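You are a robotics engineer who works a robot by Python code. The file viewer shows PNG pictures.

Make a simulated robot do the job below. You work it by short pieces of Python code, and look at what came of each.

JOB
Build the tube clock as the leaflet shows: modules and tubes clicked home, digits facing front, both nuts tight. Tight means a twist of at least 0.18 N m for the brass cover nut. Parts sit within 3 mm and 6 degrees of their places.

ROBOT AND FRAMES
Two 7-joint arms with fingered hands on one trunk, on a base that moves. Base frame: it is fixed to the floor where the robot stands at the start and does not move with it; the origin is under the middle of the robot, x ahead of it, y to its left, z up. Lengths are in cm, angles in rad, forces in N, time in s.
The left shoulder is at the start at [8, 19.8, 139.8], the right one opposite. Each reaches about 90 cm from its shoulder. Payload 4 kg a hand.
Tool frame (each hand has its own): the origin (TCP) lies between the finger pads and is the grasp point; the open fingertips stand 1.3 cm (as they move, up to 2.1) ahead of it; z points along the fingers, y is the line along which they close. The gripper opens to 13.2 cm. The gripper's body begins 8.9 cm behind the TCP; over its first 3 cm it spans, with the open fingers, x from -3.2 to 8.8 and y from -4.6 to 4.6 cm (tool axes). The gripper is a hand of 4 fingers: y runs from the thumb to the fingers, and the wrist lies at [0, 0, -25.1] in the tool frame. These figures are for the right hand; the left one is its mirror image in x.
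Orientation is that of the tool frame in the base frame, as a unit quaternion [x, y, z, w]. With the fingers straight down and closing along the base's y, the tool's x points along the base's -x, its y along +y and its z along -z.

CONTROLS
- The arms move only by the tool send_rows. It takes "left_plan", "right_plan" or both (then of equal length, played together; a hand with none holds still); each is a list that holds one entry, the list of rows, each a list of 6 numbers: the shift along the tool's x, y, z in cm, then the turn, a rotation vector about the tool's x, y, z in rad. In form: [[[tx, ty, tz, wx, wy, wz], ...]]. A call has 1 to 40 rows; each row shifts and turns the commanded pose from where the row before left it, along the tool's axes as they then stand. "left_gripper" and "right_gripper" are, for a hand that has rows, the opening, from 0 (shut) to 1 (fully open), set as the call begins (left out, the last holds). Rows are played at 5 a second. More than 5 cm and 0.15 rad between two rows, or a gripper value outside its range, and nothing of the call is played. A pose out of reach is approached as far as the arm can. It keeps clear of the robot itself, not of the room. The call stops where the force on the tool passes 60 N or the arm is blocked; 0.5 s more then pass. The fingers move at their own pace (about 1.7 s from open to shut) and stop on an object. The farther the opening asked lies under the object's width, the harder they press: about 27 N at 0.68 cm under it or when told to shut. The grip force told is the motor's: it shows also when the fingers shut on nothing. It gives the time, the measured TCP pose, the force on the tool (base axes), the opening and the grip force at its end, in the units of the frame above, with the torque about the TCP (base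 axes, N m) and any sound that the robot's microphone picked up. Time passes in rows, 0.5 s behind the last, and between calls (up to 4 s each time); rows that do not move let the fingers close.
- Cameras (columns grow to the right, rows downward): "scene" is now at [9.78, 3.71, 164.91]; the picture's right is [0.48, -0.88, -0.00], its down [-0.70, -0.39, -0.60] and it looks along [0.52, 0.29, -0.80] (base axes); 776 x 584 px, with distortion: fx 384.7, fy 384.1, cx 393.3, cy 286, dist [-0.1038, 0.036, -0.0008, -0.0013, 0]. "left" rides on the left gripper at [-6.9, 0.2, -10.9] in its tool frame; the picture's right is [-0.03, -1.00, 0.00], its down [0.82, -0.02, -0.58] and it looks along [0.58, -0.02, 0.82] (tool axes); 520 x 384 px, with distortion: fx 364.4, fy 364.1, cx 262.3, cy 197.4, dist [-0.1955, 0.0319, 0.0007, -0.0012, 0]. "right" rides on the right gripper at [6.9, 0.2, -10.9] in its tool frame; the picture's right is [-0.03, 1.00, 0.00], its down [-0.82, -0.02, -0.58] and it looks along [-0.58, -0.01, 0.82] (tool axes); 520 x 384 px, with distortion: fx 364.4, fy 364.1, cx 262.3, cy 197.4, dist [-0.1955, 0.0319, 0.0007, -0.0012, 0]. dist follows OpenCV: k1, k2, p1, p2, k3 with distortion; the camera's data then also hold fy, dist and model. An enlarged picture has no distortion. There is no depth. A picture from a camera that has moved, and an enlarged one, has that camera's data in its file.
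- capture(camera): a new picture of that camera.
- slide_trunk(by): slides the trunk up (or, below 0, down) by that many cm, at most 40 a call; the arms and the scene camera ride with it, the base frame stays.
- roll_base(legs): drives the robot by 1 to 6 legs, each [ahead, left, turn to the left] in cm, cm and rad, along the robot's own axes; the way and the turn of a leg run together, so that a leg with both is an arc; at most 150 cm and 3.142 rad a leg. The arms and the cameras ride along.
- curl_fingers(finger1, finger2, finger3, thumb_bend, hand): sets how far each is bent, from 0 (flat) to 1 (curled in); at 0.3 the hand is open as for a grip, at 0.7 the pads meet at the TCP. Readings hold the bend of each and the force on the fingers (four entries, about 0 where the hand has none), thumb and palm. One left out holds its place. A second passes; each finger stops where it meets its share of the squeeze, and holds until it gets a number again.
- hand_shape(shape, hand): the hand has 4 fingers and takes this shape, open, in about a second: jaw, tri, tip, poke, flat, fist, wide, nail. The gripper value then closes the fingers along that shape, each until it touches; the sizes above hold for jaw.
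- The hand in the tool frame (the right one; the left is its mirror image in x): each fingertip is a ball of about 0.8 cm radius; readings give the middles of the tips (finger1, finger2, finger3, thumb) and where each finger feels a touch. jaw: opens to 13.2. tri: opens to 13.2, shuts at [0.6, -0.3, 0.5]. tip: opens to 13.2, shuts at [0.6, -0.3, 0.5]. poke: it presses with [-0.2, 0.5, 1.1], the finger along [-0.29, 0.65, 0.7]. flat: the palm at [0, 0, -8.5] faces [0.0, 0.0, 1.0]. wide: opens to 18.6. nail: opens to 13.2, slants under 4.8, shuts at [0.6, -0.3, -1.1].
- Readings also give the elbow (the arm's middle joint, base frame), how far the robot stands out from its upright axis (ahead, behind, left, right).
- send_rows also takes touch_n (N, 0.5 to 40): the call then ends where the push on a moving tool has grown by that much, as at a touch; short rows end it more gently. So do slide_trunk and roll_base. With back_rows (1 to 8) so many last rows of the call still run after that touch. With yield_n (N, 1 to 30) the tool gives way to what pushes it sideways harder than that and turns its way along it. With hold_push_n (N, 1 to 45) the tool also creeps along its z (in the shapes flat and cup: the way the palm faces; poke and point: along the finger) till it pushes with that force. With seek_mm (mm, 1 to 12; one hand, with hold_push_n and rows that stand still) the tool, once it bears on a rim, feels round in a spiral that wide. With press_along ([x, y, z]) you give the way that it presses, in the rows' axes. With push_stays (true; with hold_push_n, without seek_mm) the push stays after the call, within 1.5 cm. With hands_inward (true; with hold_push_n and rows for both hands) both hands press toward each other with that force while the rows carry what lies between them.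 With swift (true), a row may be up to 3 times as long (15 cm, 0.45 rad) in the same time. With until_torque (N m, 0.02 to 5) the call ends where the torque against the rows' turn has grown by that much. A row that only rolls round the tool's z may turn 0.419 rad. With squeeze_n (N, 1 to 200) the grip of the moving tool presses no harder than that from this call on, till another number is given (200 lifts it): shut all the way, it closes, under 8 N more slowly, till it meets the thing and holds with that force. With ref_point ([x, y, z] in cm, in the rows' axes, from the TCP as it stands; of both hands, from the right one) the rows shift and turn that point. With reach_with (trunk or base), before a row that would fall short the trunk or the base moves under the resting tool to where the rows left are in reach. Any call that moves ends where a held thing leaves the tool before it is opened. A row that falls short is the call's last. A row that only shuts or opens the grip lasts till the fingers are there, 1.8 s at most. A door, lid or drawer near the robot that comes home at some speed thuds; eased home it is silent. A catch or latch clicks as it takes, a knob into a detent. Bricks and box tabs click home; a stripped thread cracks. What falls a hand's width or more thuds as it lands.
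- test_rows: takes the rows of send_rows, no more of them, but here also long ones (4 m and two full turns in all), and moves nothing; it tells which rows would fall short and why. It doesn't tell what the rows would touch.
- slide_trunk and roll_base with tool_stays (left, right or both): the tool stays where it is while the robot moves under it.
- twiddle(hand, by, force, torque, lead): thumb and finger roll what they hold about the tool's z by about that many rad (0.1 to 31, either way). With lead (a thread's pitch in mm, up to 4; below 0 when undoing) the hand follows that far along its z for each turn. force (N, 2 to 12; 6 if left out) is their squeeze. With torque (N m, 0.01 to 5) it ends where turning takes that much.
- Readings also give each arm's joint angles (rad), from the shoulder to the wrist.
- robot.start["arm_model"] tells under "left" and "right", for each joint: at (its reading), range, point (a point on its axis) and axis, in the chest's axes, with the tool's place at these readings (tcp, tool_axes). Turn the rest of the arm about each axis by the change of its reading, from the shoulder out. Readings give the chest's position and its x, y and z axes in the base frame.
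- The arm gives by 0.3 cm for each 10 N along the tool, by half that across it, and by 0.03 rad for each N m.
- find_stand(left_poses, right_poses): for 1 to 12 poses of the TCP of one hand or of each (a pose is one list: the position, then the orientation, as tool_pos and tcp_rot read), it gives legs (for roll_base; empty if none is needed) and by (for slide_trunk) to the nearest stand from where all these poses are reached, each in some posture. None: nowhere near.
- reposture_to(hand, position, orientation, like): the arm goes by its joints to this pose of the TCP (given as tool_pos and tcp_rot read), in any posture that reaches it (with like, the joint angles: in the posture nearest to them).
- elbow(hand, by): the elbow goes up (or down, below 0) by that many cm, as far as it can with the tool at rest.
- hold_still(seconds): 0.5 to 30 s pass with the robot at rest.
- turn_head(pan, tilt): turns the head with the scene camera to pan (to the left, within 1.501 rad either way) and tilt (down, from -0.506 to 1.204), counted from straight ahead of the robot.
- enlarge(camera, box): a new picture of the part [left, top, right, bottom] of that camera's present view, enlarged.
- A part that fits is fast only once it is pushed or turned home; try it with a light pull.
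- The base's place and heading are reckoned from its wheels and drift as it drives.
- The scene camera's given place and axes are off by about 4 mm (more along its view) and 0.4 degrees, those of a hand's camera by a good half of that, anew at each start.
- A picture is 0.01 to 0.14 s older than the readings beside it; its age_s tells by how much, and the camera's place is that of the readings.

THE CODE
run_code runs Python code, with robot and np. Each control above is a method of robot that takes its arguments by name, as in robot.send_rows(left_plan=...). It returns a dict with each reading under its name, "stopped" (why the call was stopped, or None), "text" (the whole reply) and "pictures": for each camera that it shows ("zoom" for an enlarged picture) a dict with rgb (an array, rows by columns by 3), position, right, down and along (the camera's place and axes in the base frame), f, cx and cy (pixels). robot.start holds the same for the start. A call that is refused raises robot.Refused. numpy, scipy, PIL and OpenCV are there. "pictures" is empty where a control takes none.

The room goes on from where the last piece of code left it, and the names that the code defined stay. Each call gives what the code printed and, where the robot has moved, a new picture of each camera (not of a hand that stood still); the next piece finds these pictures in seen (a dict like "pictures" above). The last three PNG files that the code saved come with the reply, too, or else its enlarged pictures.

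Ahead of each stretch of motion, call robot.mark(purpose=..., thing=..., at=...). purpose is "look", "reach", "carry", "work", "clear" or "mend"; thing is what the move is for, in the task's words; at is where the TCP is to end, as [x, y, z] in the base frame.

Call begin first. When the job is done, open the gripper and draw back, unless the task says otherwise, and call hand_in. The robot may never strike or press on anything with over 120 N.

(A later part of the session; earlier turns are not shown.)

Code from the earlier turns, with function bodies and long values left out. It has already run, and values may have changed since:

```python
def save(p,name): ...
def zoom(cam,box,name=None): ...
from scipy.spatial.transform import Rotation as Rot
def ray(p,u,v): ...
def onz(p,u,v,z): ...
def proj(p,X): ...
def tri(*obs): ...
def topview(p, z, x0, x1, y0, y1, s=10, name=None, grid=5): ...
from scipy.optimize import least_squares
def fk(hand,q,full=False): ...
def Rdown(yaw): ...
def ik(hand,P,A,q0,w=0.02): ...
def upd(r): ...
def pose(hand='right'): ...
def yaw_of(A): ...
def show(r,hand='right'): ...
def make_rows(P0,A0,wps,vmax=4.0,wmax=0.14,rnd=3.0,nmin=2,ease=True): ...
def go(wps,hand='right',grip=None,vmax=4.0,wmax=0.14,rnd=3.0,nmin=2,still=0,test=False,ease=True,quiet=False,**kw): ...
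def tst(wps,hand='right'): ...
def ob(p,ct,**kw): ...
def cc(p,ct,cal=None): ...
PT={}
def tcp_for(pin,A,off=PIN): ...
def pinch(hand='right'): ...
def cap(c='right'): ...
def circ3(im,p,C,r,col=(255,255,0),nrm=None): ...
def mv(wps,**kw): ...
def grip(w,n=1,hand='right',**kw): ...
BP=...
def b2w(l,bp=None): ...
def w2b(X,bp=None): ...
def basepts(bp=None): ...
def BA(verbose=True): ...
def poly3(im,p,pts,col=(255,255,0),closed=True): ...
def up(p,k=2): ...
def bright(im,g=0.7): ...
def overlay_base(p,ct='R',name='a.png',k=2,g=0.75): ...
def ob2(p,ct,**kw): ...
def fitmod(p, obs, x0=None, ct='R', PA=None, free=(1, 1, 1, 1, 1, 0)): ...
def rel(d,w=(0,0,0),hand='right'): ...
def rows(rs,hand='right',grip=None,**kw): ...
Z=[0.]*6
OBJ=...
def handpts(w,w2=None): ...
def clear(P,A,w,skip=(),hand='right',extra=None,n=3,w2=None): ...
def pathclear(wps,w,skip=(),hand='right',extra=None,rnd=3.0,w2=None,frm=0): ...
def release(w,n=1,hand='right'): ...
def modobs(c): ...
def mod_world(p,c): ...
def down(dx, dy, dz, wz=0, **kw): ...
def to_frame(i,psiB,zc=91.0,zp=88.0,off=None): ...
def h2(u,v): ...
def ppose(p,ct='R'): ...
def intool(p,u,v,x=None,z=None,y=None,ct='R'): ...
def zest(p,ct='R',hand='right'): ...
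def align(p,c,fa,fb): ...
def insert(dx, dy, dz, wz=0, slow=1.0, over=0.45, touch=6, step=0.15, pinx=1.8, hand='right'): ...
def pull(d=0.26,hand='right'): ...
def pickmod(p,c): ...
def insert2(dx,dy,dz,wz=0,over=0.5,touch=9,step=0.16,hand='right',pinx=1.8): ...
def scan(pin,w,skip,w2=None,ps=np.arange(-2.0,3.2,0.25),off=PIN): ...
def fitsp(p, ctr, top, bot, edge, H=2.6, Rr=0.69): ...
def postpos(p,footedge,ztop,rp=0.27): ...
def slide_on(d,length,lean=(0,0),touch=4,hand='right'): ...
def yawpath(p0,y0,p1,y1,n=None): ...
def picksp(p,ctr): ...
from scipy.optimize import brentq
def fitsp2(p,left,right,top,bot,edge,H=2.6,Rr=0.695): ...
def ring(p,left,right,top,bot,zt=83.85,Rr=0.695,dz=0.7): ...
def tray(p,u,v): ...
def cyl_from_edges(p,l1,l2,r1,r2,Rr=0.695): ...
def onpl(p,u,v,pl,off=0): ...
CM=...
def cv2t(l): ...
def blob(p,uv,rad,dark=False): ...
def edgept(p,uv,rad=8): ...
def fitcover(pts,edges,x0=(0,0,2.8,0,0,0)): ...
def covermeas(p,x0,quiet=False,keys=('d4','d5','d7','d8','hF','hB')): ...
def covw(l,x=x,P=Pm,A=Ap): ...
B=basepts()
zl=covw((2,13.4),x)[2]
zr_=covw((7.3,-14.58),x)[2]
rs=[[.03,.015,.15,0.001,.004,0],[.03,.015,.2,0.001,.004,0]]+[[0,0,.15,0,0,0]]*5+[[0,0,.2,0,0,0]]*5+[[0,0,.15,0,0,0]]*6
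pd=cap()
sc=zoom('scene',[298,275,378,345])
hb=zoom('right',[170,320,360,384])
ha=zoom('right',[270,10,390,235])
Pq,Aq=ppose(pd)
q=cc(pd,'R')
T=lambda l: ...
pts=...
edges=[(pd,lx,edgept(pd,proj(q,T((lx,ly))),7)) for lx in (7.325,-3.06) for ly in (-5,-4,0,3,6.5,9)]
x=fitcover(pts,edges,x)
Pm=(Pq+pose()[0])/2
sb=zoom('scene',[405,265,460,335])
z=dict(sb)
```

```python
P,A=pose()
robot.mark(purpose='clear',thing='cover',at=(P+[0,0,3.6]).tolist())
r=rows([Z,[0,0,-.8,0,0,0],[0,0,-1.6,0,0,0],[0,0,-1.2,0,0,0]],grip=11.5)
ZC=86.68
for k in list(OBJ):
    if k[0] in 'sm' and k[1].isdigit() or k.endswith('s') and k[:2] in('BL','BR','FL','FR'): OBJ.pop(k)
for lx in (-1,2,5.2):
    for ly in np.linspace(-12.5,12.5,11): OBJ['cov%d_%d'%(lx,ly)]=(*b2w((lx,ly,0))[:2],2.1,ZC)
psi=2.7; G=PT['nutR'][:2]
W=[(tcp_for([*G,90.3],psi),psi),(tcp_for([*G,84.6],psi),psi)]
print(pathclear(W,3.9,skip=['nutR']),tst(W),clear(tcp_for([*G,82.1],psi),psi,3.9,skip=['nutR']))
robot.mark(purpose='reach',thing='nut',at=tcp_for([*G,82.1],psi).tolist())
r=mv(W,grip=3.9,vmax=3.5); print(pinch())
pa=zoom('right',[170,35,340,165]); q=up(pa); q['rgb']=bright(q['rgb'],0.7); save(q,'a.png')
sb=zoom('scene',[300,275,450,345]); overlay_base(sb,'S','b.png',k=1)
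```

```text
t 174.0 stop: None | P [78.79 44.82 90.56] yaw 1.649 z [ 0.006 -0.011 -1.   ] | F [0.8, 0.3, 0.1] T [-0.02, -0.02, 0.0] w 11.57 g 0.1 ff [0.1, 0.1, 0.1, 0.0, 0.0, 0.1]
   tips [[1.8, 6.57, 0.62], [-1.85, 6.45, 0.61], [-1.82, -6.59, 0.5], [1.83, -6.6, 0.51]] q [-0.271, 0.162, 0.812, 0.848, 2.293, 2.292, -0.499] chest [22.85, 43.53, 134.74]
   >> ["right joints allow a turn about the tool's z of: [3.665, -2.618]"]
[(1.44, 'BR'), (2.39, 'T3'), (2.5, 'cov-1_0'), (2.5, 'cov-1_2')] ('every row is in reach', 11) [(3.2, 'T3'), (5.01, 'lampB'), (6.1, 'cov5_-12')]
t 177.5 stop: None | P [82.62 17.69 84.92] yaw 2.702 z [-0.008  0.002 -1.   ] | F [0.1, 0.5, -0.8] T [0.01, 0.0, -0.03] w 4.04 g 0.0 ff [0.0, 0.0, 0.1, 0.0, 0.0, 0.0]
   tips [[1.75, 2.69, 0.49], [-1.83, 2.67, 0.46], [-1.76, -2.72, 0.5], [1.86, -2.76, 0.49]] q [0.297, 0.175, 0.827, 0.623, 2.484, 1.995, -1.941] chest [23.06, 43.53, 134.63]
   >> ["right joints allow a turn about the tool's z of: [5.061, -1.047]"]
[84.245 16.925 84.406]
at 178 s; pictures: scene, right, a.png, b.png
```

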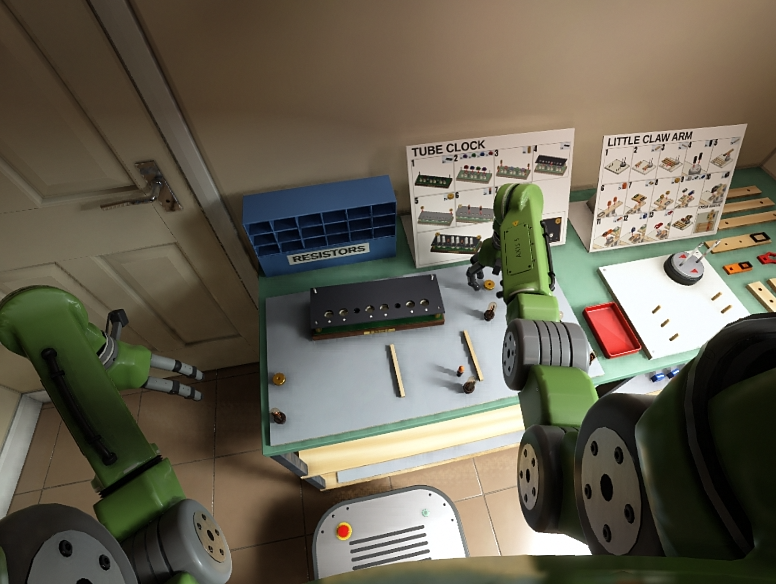

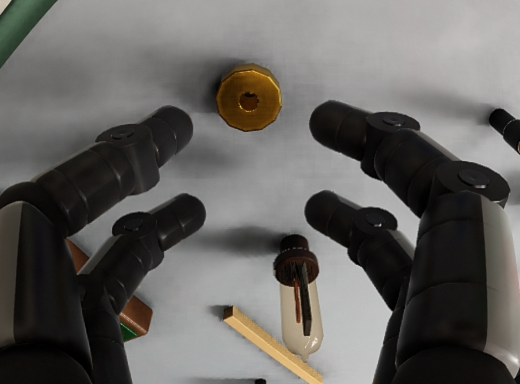

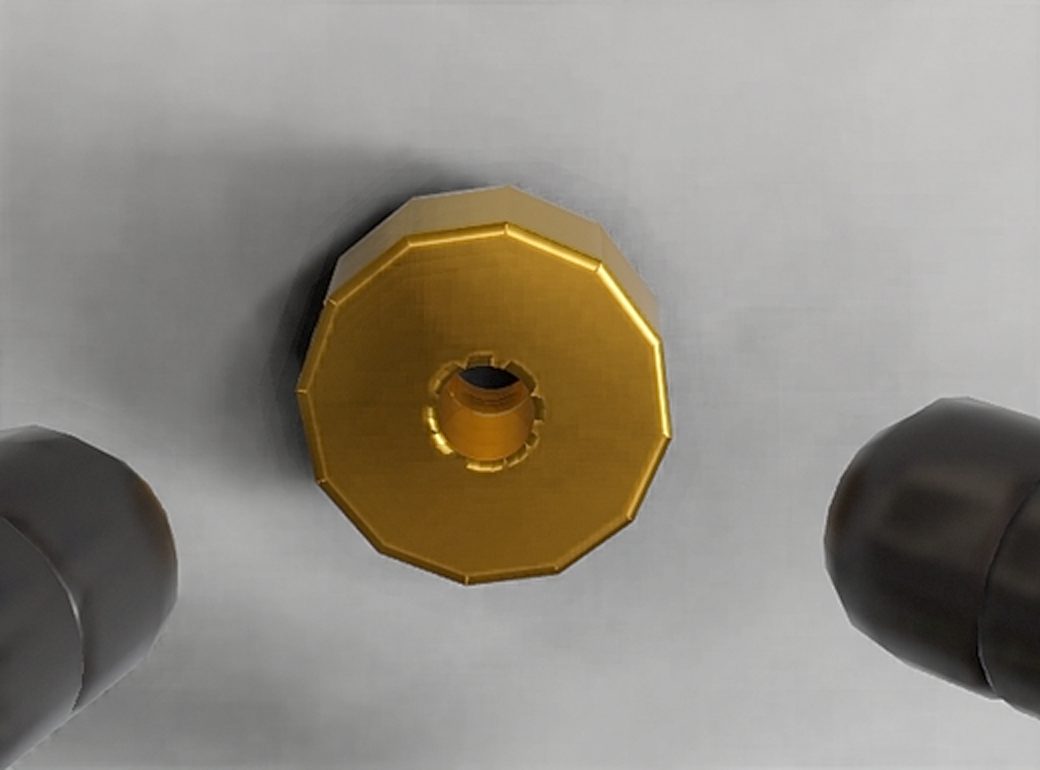

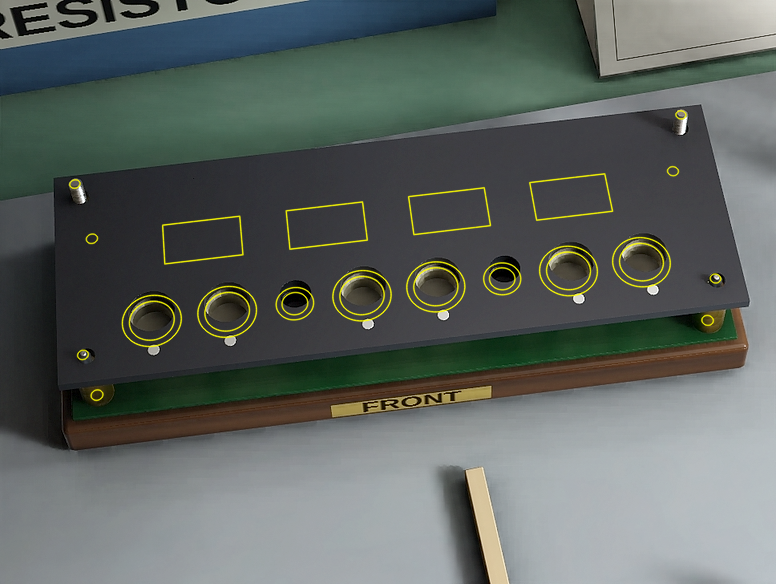

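```python
def fitnut(p,cs,z):
    X=np.array([intool(p,*h2(*uv),z=z) for uv in cs])[:,:2]
    s=least_squares(lambda x:np.linalg.norm(X-x[:2],axis=1)-x[2],[1.8,0,1.4]); c=s.x[:2]
    a=np.arctan2(X[:,1]-c[1],X[:,0]-c[0]); ph=np.angle(np.exp(12j*a).mean())/12
    # turn about tool z that puts flats (not corners) on the +-y axis
    w=(ph-np.pi/12+np.pi/12)%(np.pi/6); w=(ph+np.pi/12+np.pi/12)%(np.pi/6)-np.pi/12
    print('centre',c,'R',s.x[2],'res',np.abs(s.fun).max(),'corner phase',ph,'turn',w); return c,s.x[2],w
cs=[(506,222),(602,260),(662,343),(672,438),(634,521),(560,574),(468,585),(378,552),(316,483),(297,391),(328,300),(408,238)]
z=zest(pa)-82.25; print(zest(pa),PT['nutR'])
c,Rn,w=fitnut(pa,cs,z)
t_=intool(pa,*h2(506,222),z=z); print('thickness',intool(pa,*h2(507,184),x=t_[0])[2]-z)
print('bore',np.linalg.norm(intool(pa,*h2(438,415),z=z+.08)-intool(pa,*h2(535,415),z=z+.08)))
nb=zoom('right',[225,80,275,120]); q=up(nb); q['rgb']=bright(q['rgb'],0.6); save(q,'a.png')
t3=zoom('right',[240,225,360,370]); q=up(t3); q['rgb']=bright(q['rgb'],0.7); save(q,'b.png')
```

```text
84.9101620875123 [84.4   16.94  82.561]
centre [ 1.861 -0.177] R 1.3076122917196162 res 0.015890151282305753 corner phase 0.15632012588999702 turn -0.10547926190915241
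thickness 0.9480919189140753
bore 0.6779075838828962
at 178 s; pictures: a.png, b.png
```

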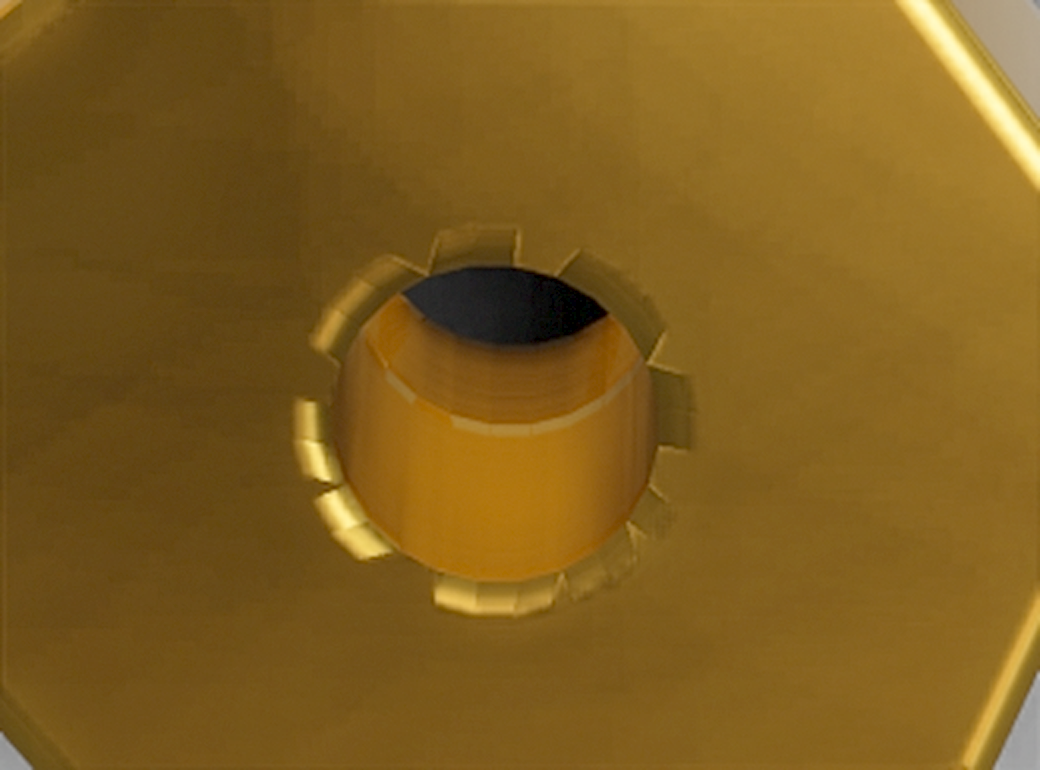

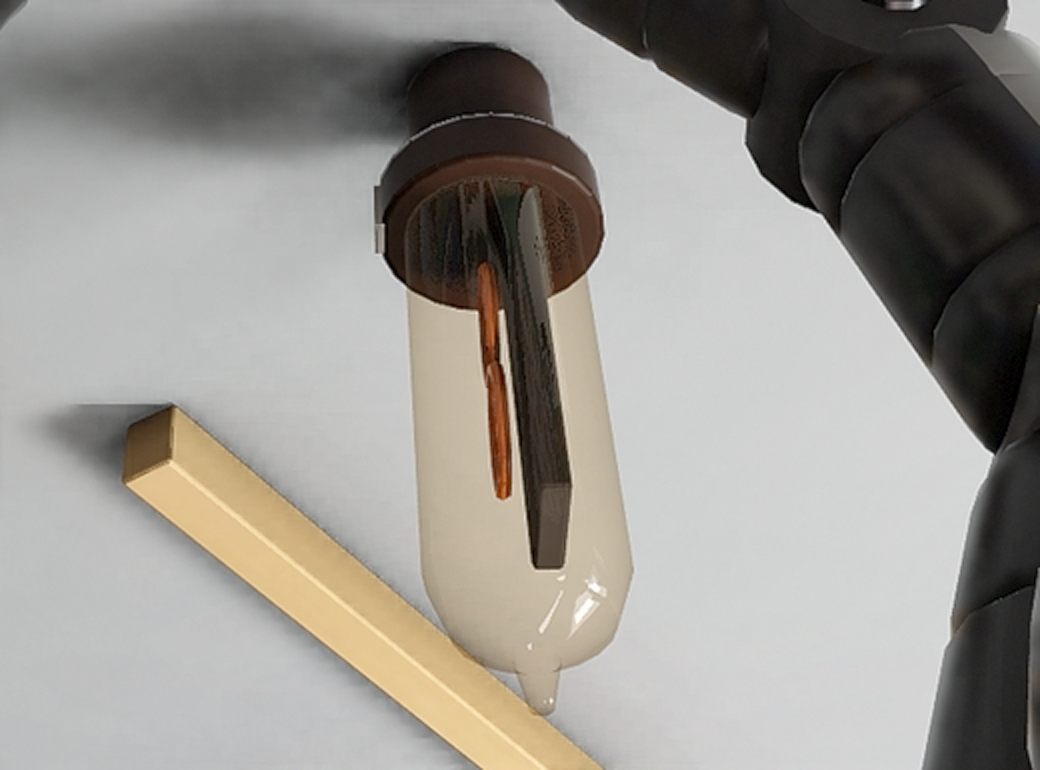

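```python
P,A=pose(); Ap=ppose(pa)[1]
lev=Rot.from_matrix(Ap.T@Rdown(yaw_of(Ap))).as_rotvec(); print(lev)
dx,dy,dz=c[0]-1.85,c[1]-0.04,2.38
rs=[[dx*.5,dy*.5,.5,lev[0]/2,lev[1]/2,w/2],[dx*.5,dy*.5,.8,lev[0]/2,lev[1]/2,w/2],[0,0,.7,0,0,0],[0,0,dz-2.0,0,0,0]]
r=rows(rs,ref_point=[1.85,0,2.0])
pb=zoom('right',[170,55,340,185]); q=up(pb); q['rgb']=bright(q['rgb'],0.7); save(q,'a.png')
```

```text
[0.002 0.006 0.   ]
t 178.7 stop: None | P [82.63 17.76 82.55] yaw 2.808 z [-0.002  0.002 -1.   ] | F [-0.6, -0.2, 0.1] T [-0.02, -0.01, -0.01] w 4.04 g 0.1 ff [0.0, 0.0, 0.1, 0.0, 0.0, 0.1]
   tips [[1.75, 2.69, 0.49], [-1.83, 2.67, 0.46], [-1.76, -2.72, 0.5], [1.86, -2.76, 0.49]] q [0.297, 0.192, 0.764, 0.611, 2.532, 1.901, -1.997] chest [23.08, 43.53, 134.63]
   >> ["right joints allow a turn about the tool's z of: [5.061, -1.047]"]
at 179 s; pictures: scene, right, a.png
```

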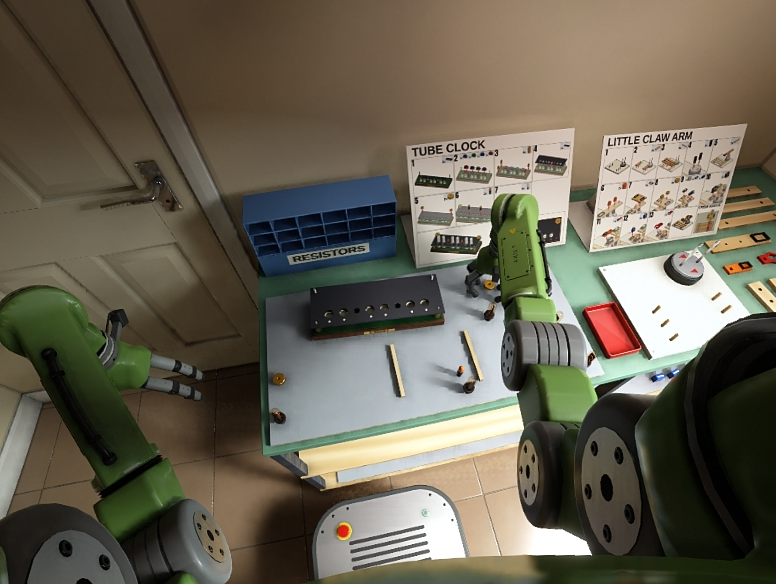

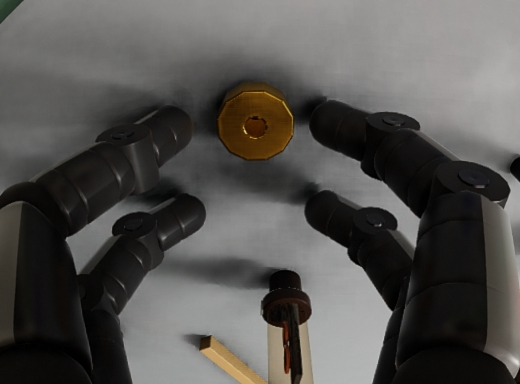

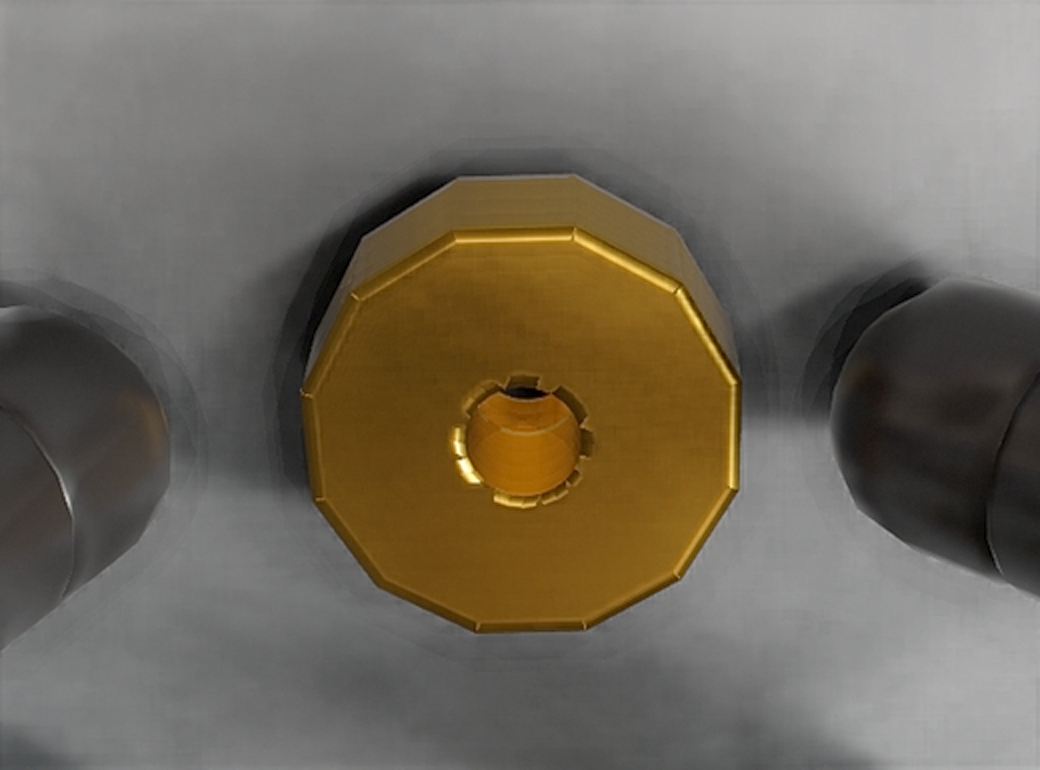

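```python
cs=[(453,229),(576,225),(681,286),(741,383),(739,489),(682,579),(586,630),(476,632),(377,586),(314,501),(300,393),(350,293)]
print(zest(pb)-82.22); c,Rn,w=fitnut(pb,cs,zest(pb)-82.22)
assert abs(c[0]-1.85)<0.15
r=grip(1.6,squeeze_n=7)
pc=zoom('right',[170,55,340,185]); q=up(pc); q['rgb']=bright(q['rgb'],0.7); save(q,'a.png')
```

```text
0.2925105068251952
centre [1.829 0.122] R 1.3156390904219328 res 0.014879490247651672 corner phase -0.2611062760658375 turn 0.0006931117333119352
t 179.8 stop: None | P [82.63 17.75 82.58] yaw 2.808 z [ 0.     0.002 -1.   ] | F [0.2, 0.5, 0.2] T [-0.01, -0.02, 0.02] w 2.34 g 3.1 ff [1.2, 0.1, 0.1, 0.0, 1.0, 0.0]
   tips [[1.75, 2.14, 0.49], [-1.78, 1.59, 0.35], [-1.8, -1.69, 0.35], [1.84, -1.89, 0.48]] q [0.297, 0.19, 0.764, 0.613, 2.532, 1.899, -1.997] chest [23.06, 43.55, 134.63]
   >> ['right_touch: [[1.9, 1.43, 0.55], -, -, [1.93, -1.23, 0.47]]', "right joints allow a turn about the tool's z of: [5.061, -1.047]"]
at 180 s; pictures: scene, right, a.png
```

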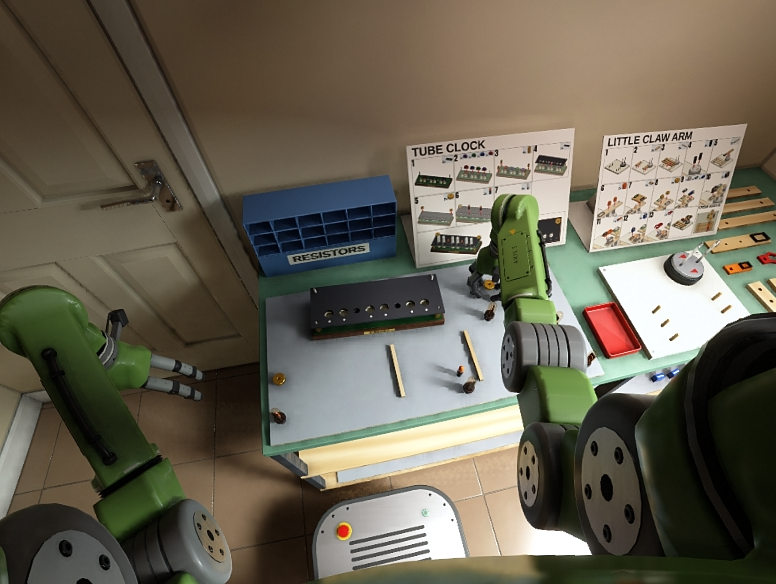

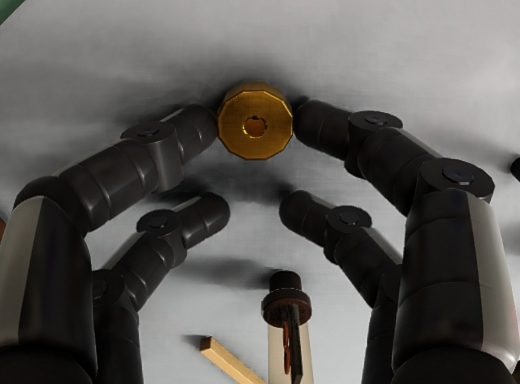

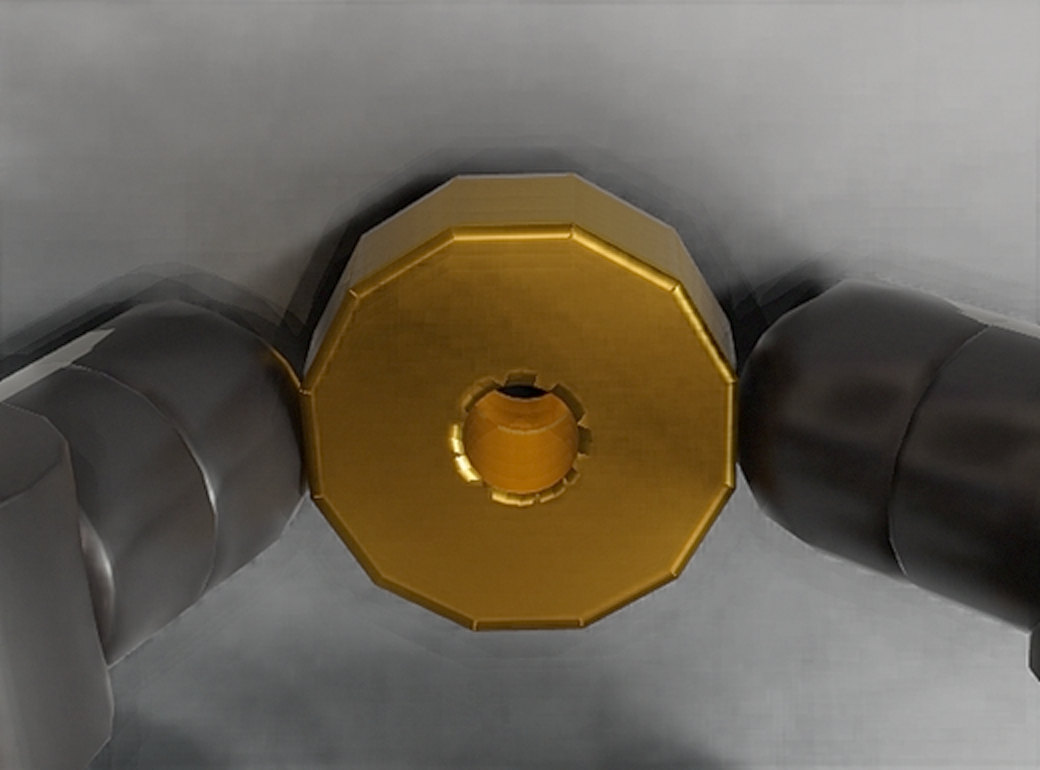

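```python
r=grip(1.2,n=2,squeeze_n=10)
assert min(r['right_finger forces'][0],r['right_finger forces'][4])>4
OBJ.pop('nutR')
B=basepts(); psi=3.6; T=B['BRt']; OFF=np.array([1.85+1.7,0.1,1.3])
P,A=pose(); y0=yaw_of(A)
NX=[[1.85+dx,dy,0.8,0.55] for dx in(-.8,.8) for dy in(-.8,.8)]
W=[(np.r_[P[:2],90.8],y0),(tcp_for([T[0],T[1],89.3],psi,OFF),psi),(tcp_for([T[0],T[1],88.4],psi,OFF),psi)]
print(pathclear(W,2.4,extra=NX,w2=0.5),tst(W))
robot.mark(purpose='carry',thing='nut',at=tcp_for([T[0],T[1],87.6],psi,[1.85,0.1,1.3]).tolist())
r=mv(W,vmax=3.0,rnd=2.5)
pd=zoom('right',[175,25,335,175]); q=up(pd); q['rgb']=bright(q['rgb'],0.6); save(q,'a.png')
```

```text
t 180.6 stop: None | P [82.64 17.75 82.56] yaw 2.808 z [ 0.     0.002 -1.   ] | F [-1.2, -0.1, 0.0] T [0.03, -0.02, 0.02] w 2.04 g 5.7 ff [5.0, 0.0, 0.0, 0.0, 4.7, 0.0]
   tips [[1.8, 1.89, 0.51], [-1.8, 1.02, 0.23], [-1.79, -1.0, 0.26], [1.78, -1.77, 0.56]] q [0.297, 0.19, 0.764, 0.611, 2.534, 1.899, -1.997] chest [23.07, 43.53, 134.63]
   >> ['right_touch: [[2.07, 1.45, 0.49], -, -, [2.04, -1.21, 0.48]]', "right joints allow a turn about the tool's z of: [5.061, -1.047]"]
[(0.75, 'BR'), (1.67, 'cov2_-12'), (1.67, 'cov5_-12'), (3.08, 'T3')] ('every row is in reach', 10)
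t 183.2 stop: None | P [80.65 30.28 89.56] yaw -2.682 z [ 0.001  0.004 -1.   ] | F [0.1, -0.3, 0.4] T [-0.01, 0.02, 0.03] w 2.01 g 4.7 ff [3.8, 0.0, 0.0, 0.0, 3.5, 0.1]
   tips [[1.8, 1.89, 0.51], [-1.76, 1.07, 0.37], [-1.79, -1.13, 0.24], [1.78, -1.77, 0.56]] q [0.038, -0.01, 1.121, 0.616, 2.409, 2.136, -2.662] chest [23.05, 43.58, 134.63]
   >> ['right_touch: [[1.94, 1.53, 0.49], -, -, [1.93, -1.22, 0.49]]', "right joints allow a turn about the tool's z of: [5.934, -0.349]"]
at 183 s; pictures: scene, right, a.png
```

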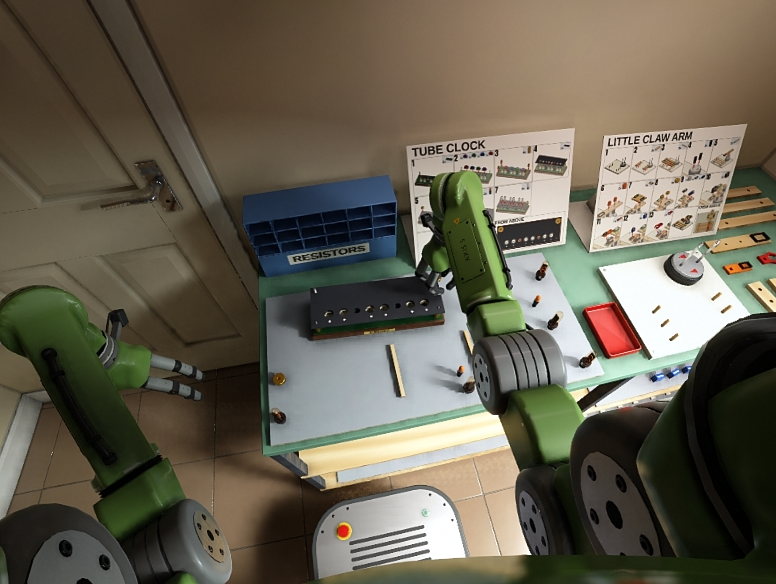

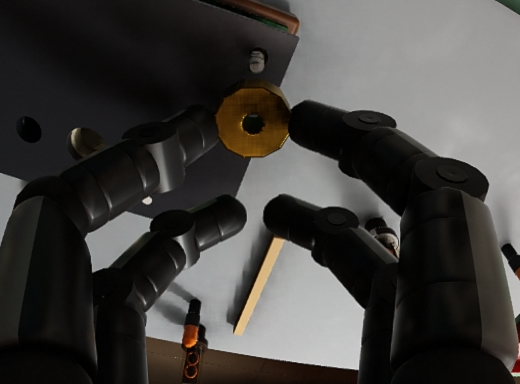

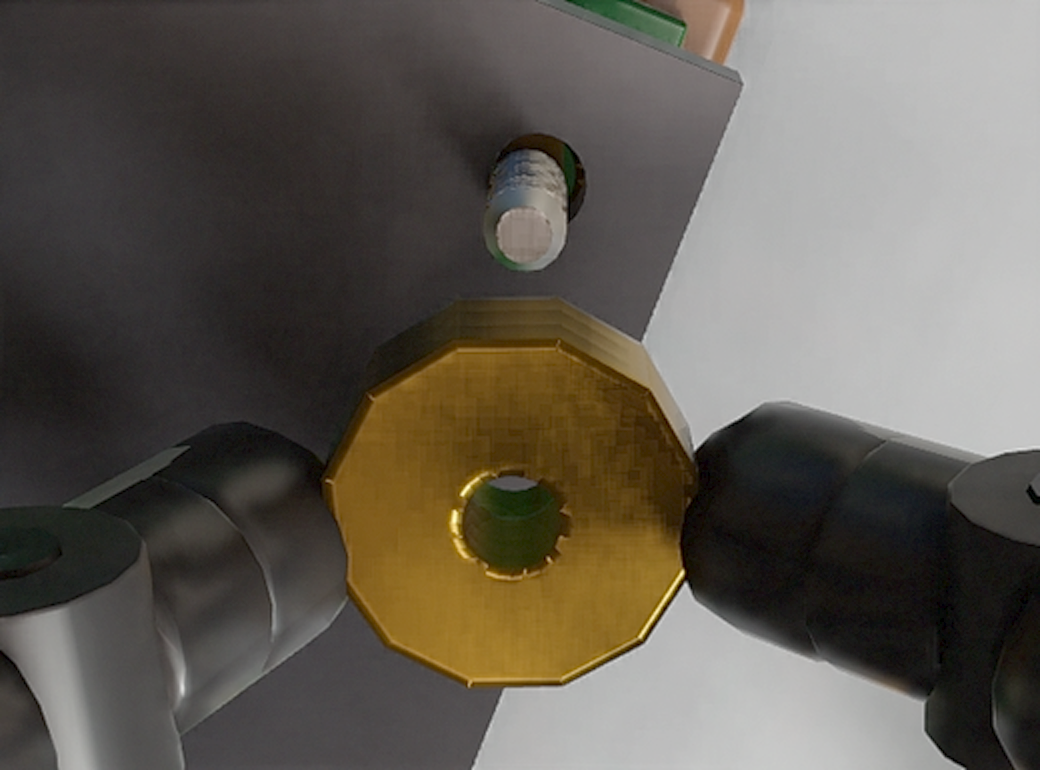

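```python
def fitnut3(p,top,bot,Rr=1.312,H=1.0):
    # top/bot: dict index->uv ; corner i at angle -15deg+30deg*i about tool z (0: upper left in picture)
    P,A=ppose(p); q=cc(p,'R')
    def f(x):
        Rm=Rot.from_rotvec(x[3:6]).as_matrix(); e=[]
        for dct,h in ((top,0.03),(bot,H-0.03)):
            for i,uv in dct.items():
                a=np.radians(-15+30*i); e+=list(proj(q,P+A@(x[:3]+Rm@np.array([Rr*np.cos(a),Rr*np.sin(a),h])))-h2(*uv))
        return np.array(e)
    s=least_squares(f,[1.85,0.1,0.3,0,0,0]); Rm=Rot.from_rotvec(s.x[3:6]).as_matrix(); b=s.x[:3]+Rm@[0,0,H]
    print('nut',s.x,'bottom',b,'res',np.round(s.fun,1)); return s.x,b
xn,bn=fitnut3(pd,{0:(456,342),1:(560,338),5:(642,642),6:(565,685),7:(469,688),8:(386,647),10:(322,482),11:(369,393)},{0:(459,299),1:(556,297)})
z=zest(pd); print(ppose(pd)[0],pose()[0],ppose(pd)[1][:,2])
t=intool(pd,*h2(524,235),z=z-BP['zB']); print('post',t,t-bn)
zs=brentq(lambda z:np.linalg.norm(intool(pd,*h2(483,222),z=z)-intool(pd,*h2(568,222),z=z))-0.59,-4,9); print('by size',zs-0.15)
```

```text
nut [ 1.931  0.052  0.303  0.031 -0.011  0.021] bottom [1.92  0.021 1.302] res [-0.3 -0.5  0.1  0.6  1.   0.1 -1.2  0.3  0.4 -0.2  0.1  0.2  1.  -0.9 -0.4  0.5 -0.5 -0.1 -0.   0. ]
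[80.625 30.427 89.635] [80.65 30.28 89.56] [-0.     0.005 -1.   ]
post [3.496 0.171 1.705] [1.576 0.151 0.403]
by size 1.4613969422721191
at 183 s; pictures: none, as the robot has not moved
```

```python
rs=[[.4,.04,-.05,0,0,0],[.7,.06,0,-.005,0,0],[.38,.04,.05,-.005,0,0],[.08,.01,.1,0,0,0]]+[[0,0,.12,0,0,0]]*11
r=rows(rs,grip=0,squeeze_n=8,touch_n=3,ref_point=[1.92,0.02,1.3])
pe=zoom('right',[175,55,335,175]); q=up(pe); q['rgb']=bright(q['rgb'],0.6); save(q,'a.png'); print(ppose(pe)[0])
sb=zoom('scene',[410,262,460,305]); z=dict(sb); z['rgb']=bright(sb['rgb'],0.65); save(z,'b.png')
```

```text
t 187.0 stop: stopped in row 15 (right hand): the force on the tool changed by as much as was asked; the commanded pose now lies on the row's line, as far along as the tool got | P [82.   30.79 88.48] yaw -2.682 z [ 0.008 -0.    -1.   ] | F [-2.3, 1.0, 1.3] T [0.05, 0.03, 0.03] w 1.85 g 6.7 ff [5.1, 0.0, 0.0, 0.1, 6.5, 0.1]
   tips [[1.8, 1.89, 0.51], [-1.84, 0.76, 0.21], [-1.81, -0.89, 0.2], [1.78, -1.77, 0.56]] q [0.028, 0.075, 1.03, 0.586, 2.436, 2.073, -2.616] chest [22.91, 43.43, 134.69]
   >> ['right_touch: [[1.97, 1.32, 0.45], -, -, [1.97, -1.35, 0.46]]', "right joints allow a turn about the tool's z of: [5.76, -0.349]", "stopped in row 15 (right hand): the force on the tool changed by as much as was asked; the commanded pose now lies on the row's line, as far along as the tool got"]
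[82.042 30.789 88.575]
at 187 s; pictures: scene, right, a.png, b.png
```

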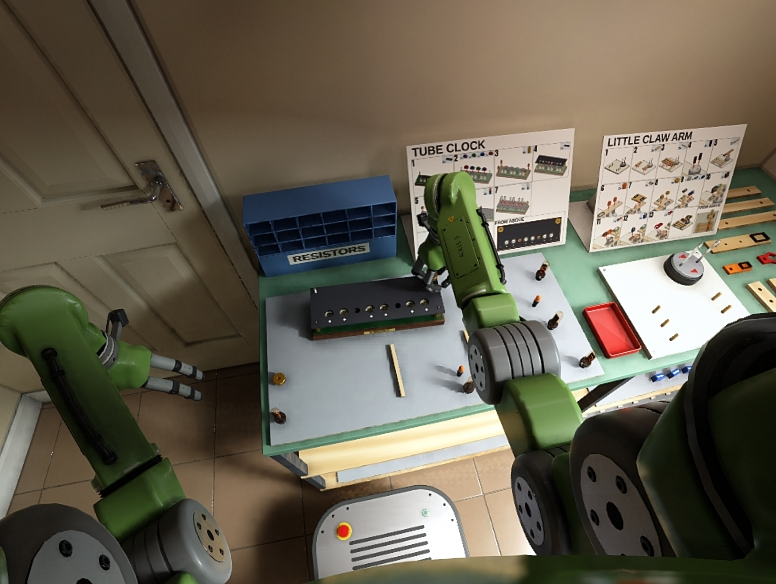

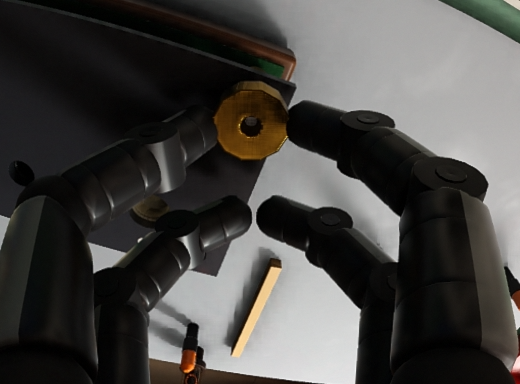

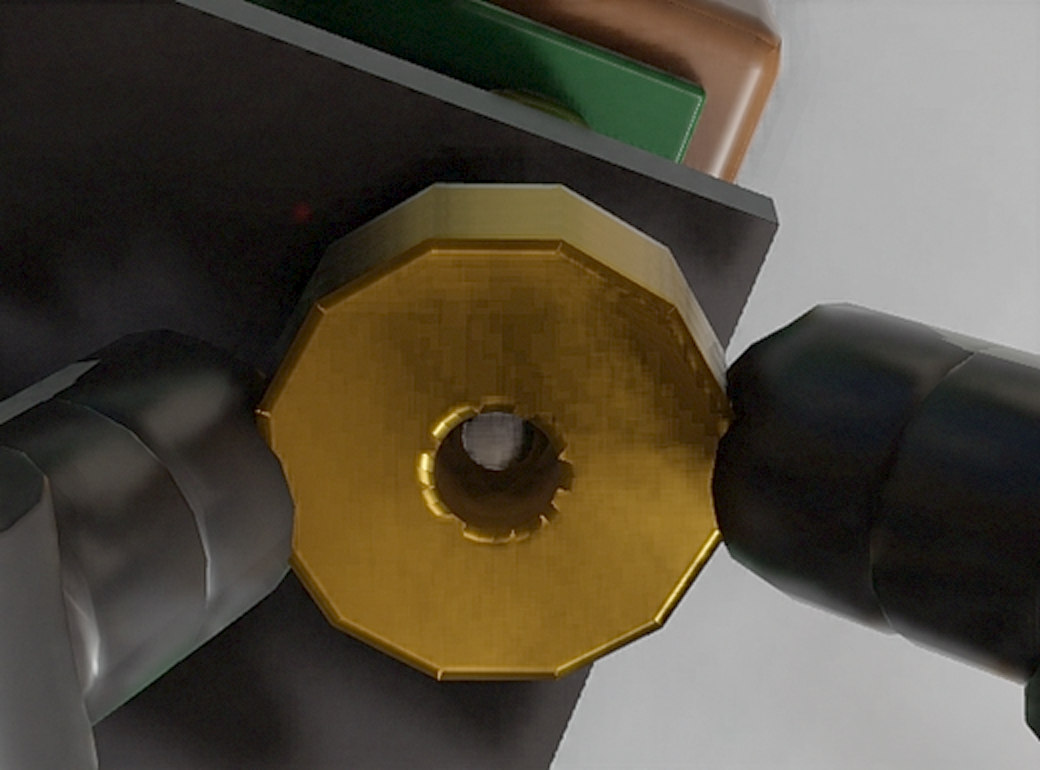

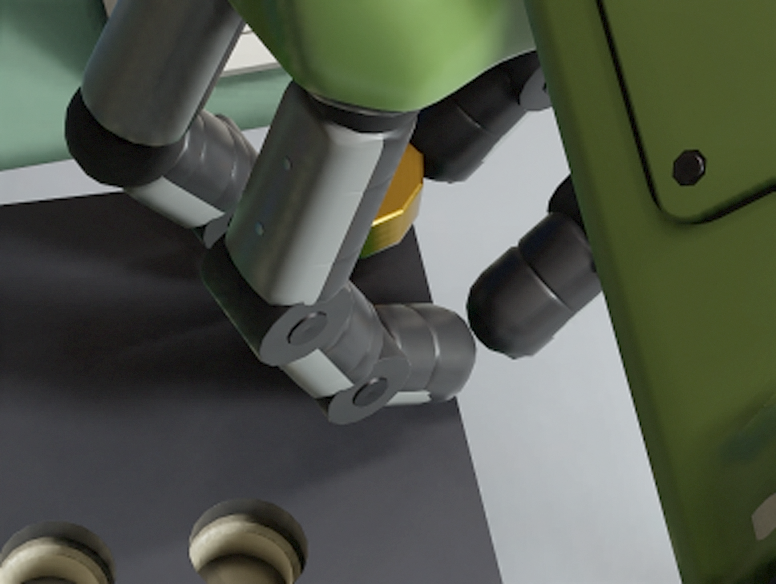

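```python
xn,bn=fitnut3(pe,{0:(430,240),1:(562,241),5:(660,623),6:(557,680),7:(440,680),8:(331,622),10:(256,412),11:(317,305)},{0:(436,183),1:(560,185)})
print('post top',intool(pe,*h2(495,438),z=zest(pe)-BP['zB']))
robot.mark(purpose='work',thing='nut',at=pose()[0].tolist())
def showT(r,ref):
    P,A=pose(); F=np.array(r.get('right_mean force') or r['right_wrist_force']); Tq=np.array(r['right_torque']); rr=A@np.array(ref)/100
    print('   F tool',A.T@F,'torque about nut (z up)',round(float((Tq-np.cross(rr,F))[2]),3),'nut axis',(P+A@np.array(ref))[:2])
ref=[1.93,0.02,0.8]
r=rows([[-.03,-.07,0.03,0,0,0]],squeeze_n=10); showT(r,ref)
try:
    r=rows([[0,0,0,0,0,a] for a in (.12,.22,.28,.28,.28,.22,.12)],ref_point=ref,until_torque=0.2); showT(r,ref)
except robot.Refused as ex: print('refused',ex)
```

```text
nut [ 1.865 -0.019  0.244  0.018 -0.001  0.044] bottom [ 1.864 -0.037  1.243] res [-0.5 -0.   0.3  0.1  0.5  1.6 -0.3 -0.9 -0.9 -1.1  0.9  1.2  1.  -0.3 -0.3 -0.4 -0.6  0.1 -0.1 -0.3]
post top [ 1.91  -0.036  0.635]
t 187.6 stop: None | P [81.93 30.78 88.54] yaw -2.680 z [ 0.01  -0.006 -1.   ] | F [-3.3, -0.2, 0.2] T [0.0, -0.02, 0.03] w 1.94 g 10.5 ff [8.5, 0.0, 0.1, 0.0, 9.6, 0.0]
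   tips [[1.8, 1.89, 0.51], [-1.78, 0.58, 0.09], [-1.88, -0.5, 0.08], [1.84, -1.72, 0.51]] q [0.026, 0.07, 1.031, 0.588, 2.435, 2.073, -2.615] chest [22.91, 43.39, 134.69]
   >> ['right_touch: [[1.97, 1.31, 0.5], -, -, [2.0, -1.19, 0.54]]', "right joints allow a turn about the tool's z of: [5.76, -0.349]"]
   F tool [-3.042 -1.289 -0.231] torque about nut (z up) 0.006 nut axis [83.674 31.617]
refused row 2 steps farther than a row can; nothing moved
at 188 s; pictures: scene
```

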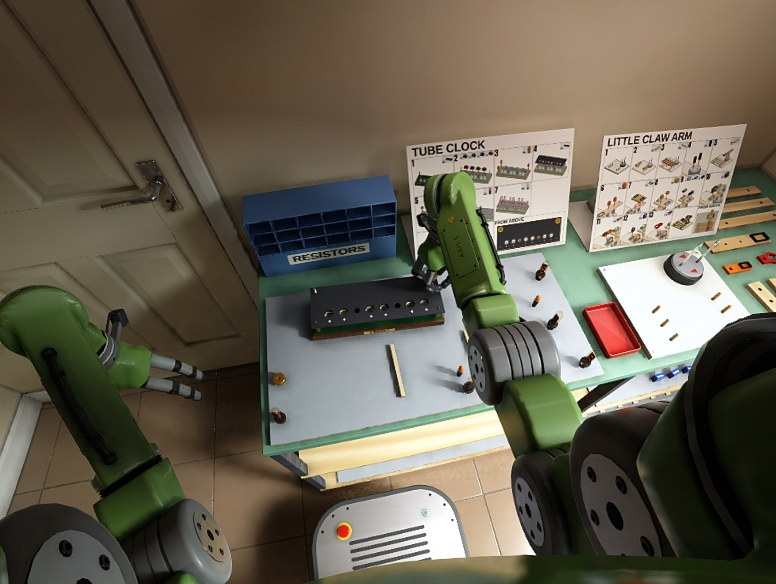

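```python
ref=[1.89,0.02,0.8]
rs=[[-.05,-.02,0.04,0,0,.1]]+[[0,0,.016*a,0,0,a] for a in (.2,.25,.25,.25,.25,.2,.1)]
r=rows(rs,ref_point=ref,until_torque=0.2,swift=True); showT(r,ref)
pe=zoom('right',[175,55,335,175]); q=up(pe); q['rgb']=bright(q['rgb'],0.6); save(q,'a.png'); print(ppose(pe)[0])
```

```text
t 189.6 stop: None | P [82.96 33.51 88.43] yaw 2.000 z [ 0.    -0.007 -1.   ] | F [1.1, 4.0, 0.1] T [0.02, -0.01, 0.07] w 1.91 g 10.5 ff [7.4, 0.1, 0.1, 0.1, 9.8, 0.0]
   tips [[1.82, 1.83, 0.48], [-1.78, 0.58, 0.09], [-1.88, -0.5, 0.08], [1.81, -1.8, 0.55]] q [-0.024, 0.199, 0.777, 0.773, 2.377, 2.171, -1.018] chest [23.03, 43.66, 134.67]
   >> ['right_touch: [[2.13, 1.28, 0.55], -, -, [2.01, -1.31, 0.47]]', "right joints allow a turn about the tool's z of: [4.189, -2.094]"]
   F tool [-3.179 -2.664 -0.129] torque about nut (z up) 0.02 nut axis [83.728 31.777]
[82.975 33.674 88.448]
at 190 s; pictures: scene, right, a.png
```

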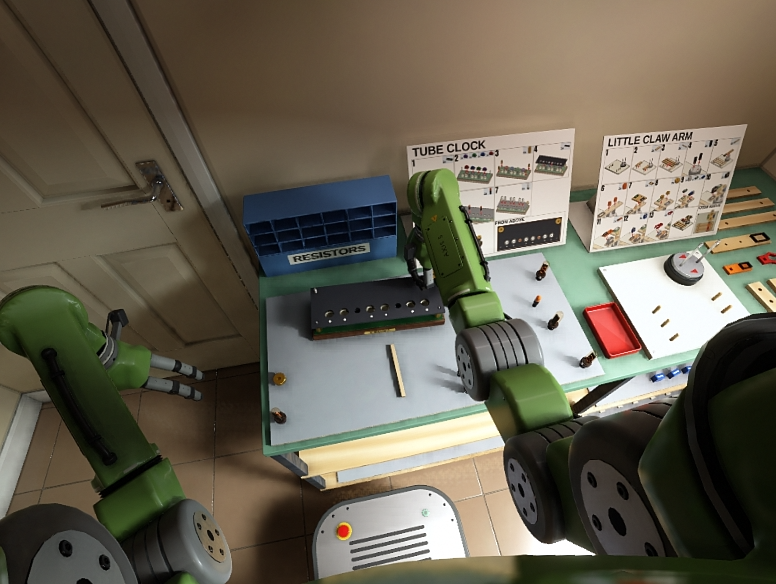

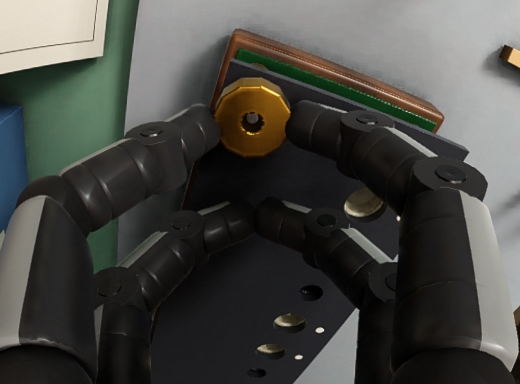

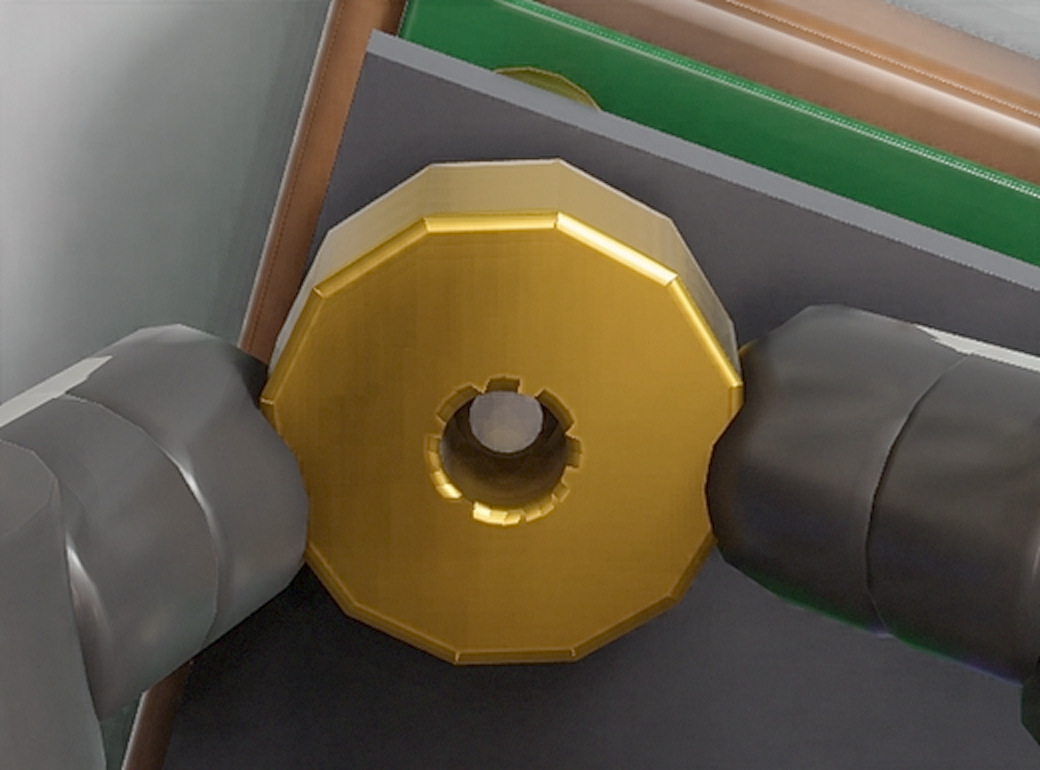

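```python
xn,bn=fitnut3(pe,{0:(426,214),1:(557,211),2:(677,274),3:(745,386),5:(678,599),6:(578,660),7:(456,664),8:(350,615),10:(260,403),11:(314,289)},{0:(432,164),1:(558,158)})
print('nut top z',zest(pe)-xn[2])
ref=[1.97,0.02,0.8]
rs=[[-.05,-.04,0.02,0,0,.12]]+[[0,0,.016*a,0,0,a] for a in [.2]+[.25]*12+[.2,.12]]
print(robot.test_rows(right_plan=[rs],ref_point=ref)['text'][:200])
r=rows(rs,ref_point=ref,until_torque=0.2,swift=True); showT(r,ref)
pe=zoom('right',[175,55,335,175]); q=up(pe); q['rgb']=bright(q['rgb'],0.6); save(q,'a.png'); print(ppose(pe)[0])
```

```text
nut [ 2.021  0.036  0.154  0.011 -0.011 -0.009] bottom [2.011 0.024 1.154] res [-0.9  1.8  1.2  0.5  0.1  0.  -1.1 -2.1  1.1  1.5 -0.6 -0.   0.6  0.2 -1.  -0.2  0.6 -1.1  0.1 -0.2 -0.1 -0.4  0.   0. ]
nut top z 88.28481032036707
every row is in reach
right fingertips at the last pose, as now bent (base frame): [[85.5, 31.3, 87.8], [84.1, 27.8, 88.2], [82.9, 27.9, 88.2], [81.9, 31.5, 87.8]]
t 193.1 stop: None | P [83.55 29.5  88.37] yaw -1.643 z [ 0.008 -0.009 -1.   ] | F [-0.3, -2.6, 2.1] T [0.01, 0.01, 0.02] w 1.87 g 9.9 ff [8.4, 0.0, 0.0, 0.0, 8.9, 0.0]
   tips [[1.82, 1.83, 0.48], [-1.78, 0.58, 0.09], [-1.88, -0.5, 0.08], [1.81, -1.69, 0.46]] q [0.052, 0.368, 0.33, 1.155, 2.264, 2.339, 2.438] chest [22.97, 43.46, 134.67]
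   >> ['right_touch: [[1.98, 1.33, 0.5], -, -, [1.98, -1.19, 0.48]]', "right joints allow a turn about the tool's z of: [0.524, -5.585]"]
   F tool [-2.632 -0.093 -2.079] torque about nut (z up) 0.019 nut axis [83.719 31.456]
[83.583 29.537 88.387]
at 193 s; pictures: scene, right, a.png
```

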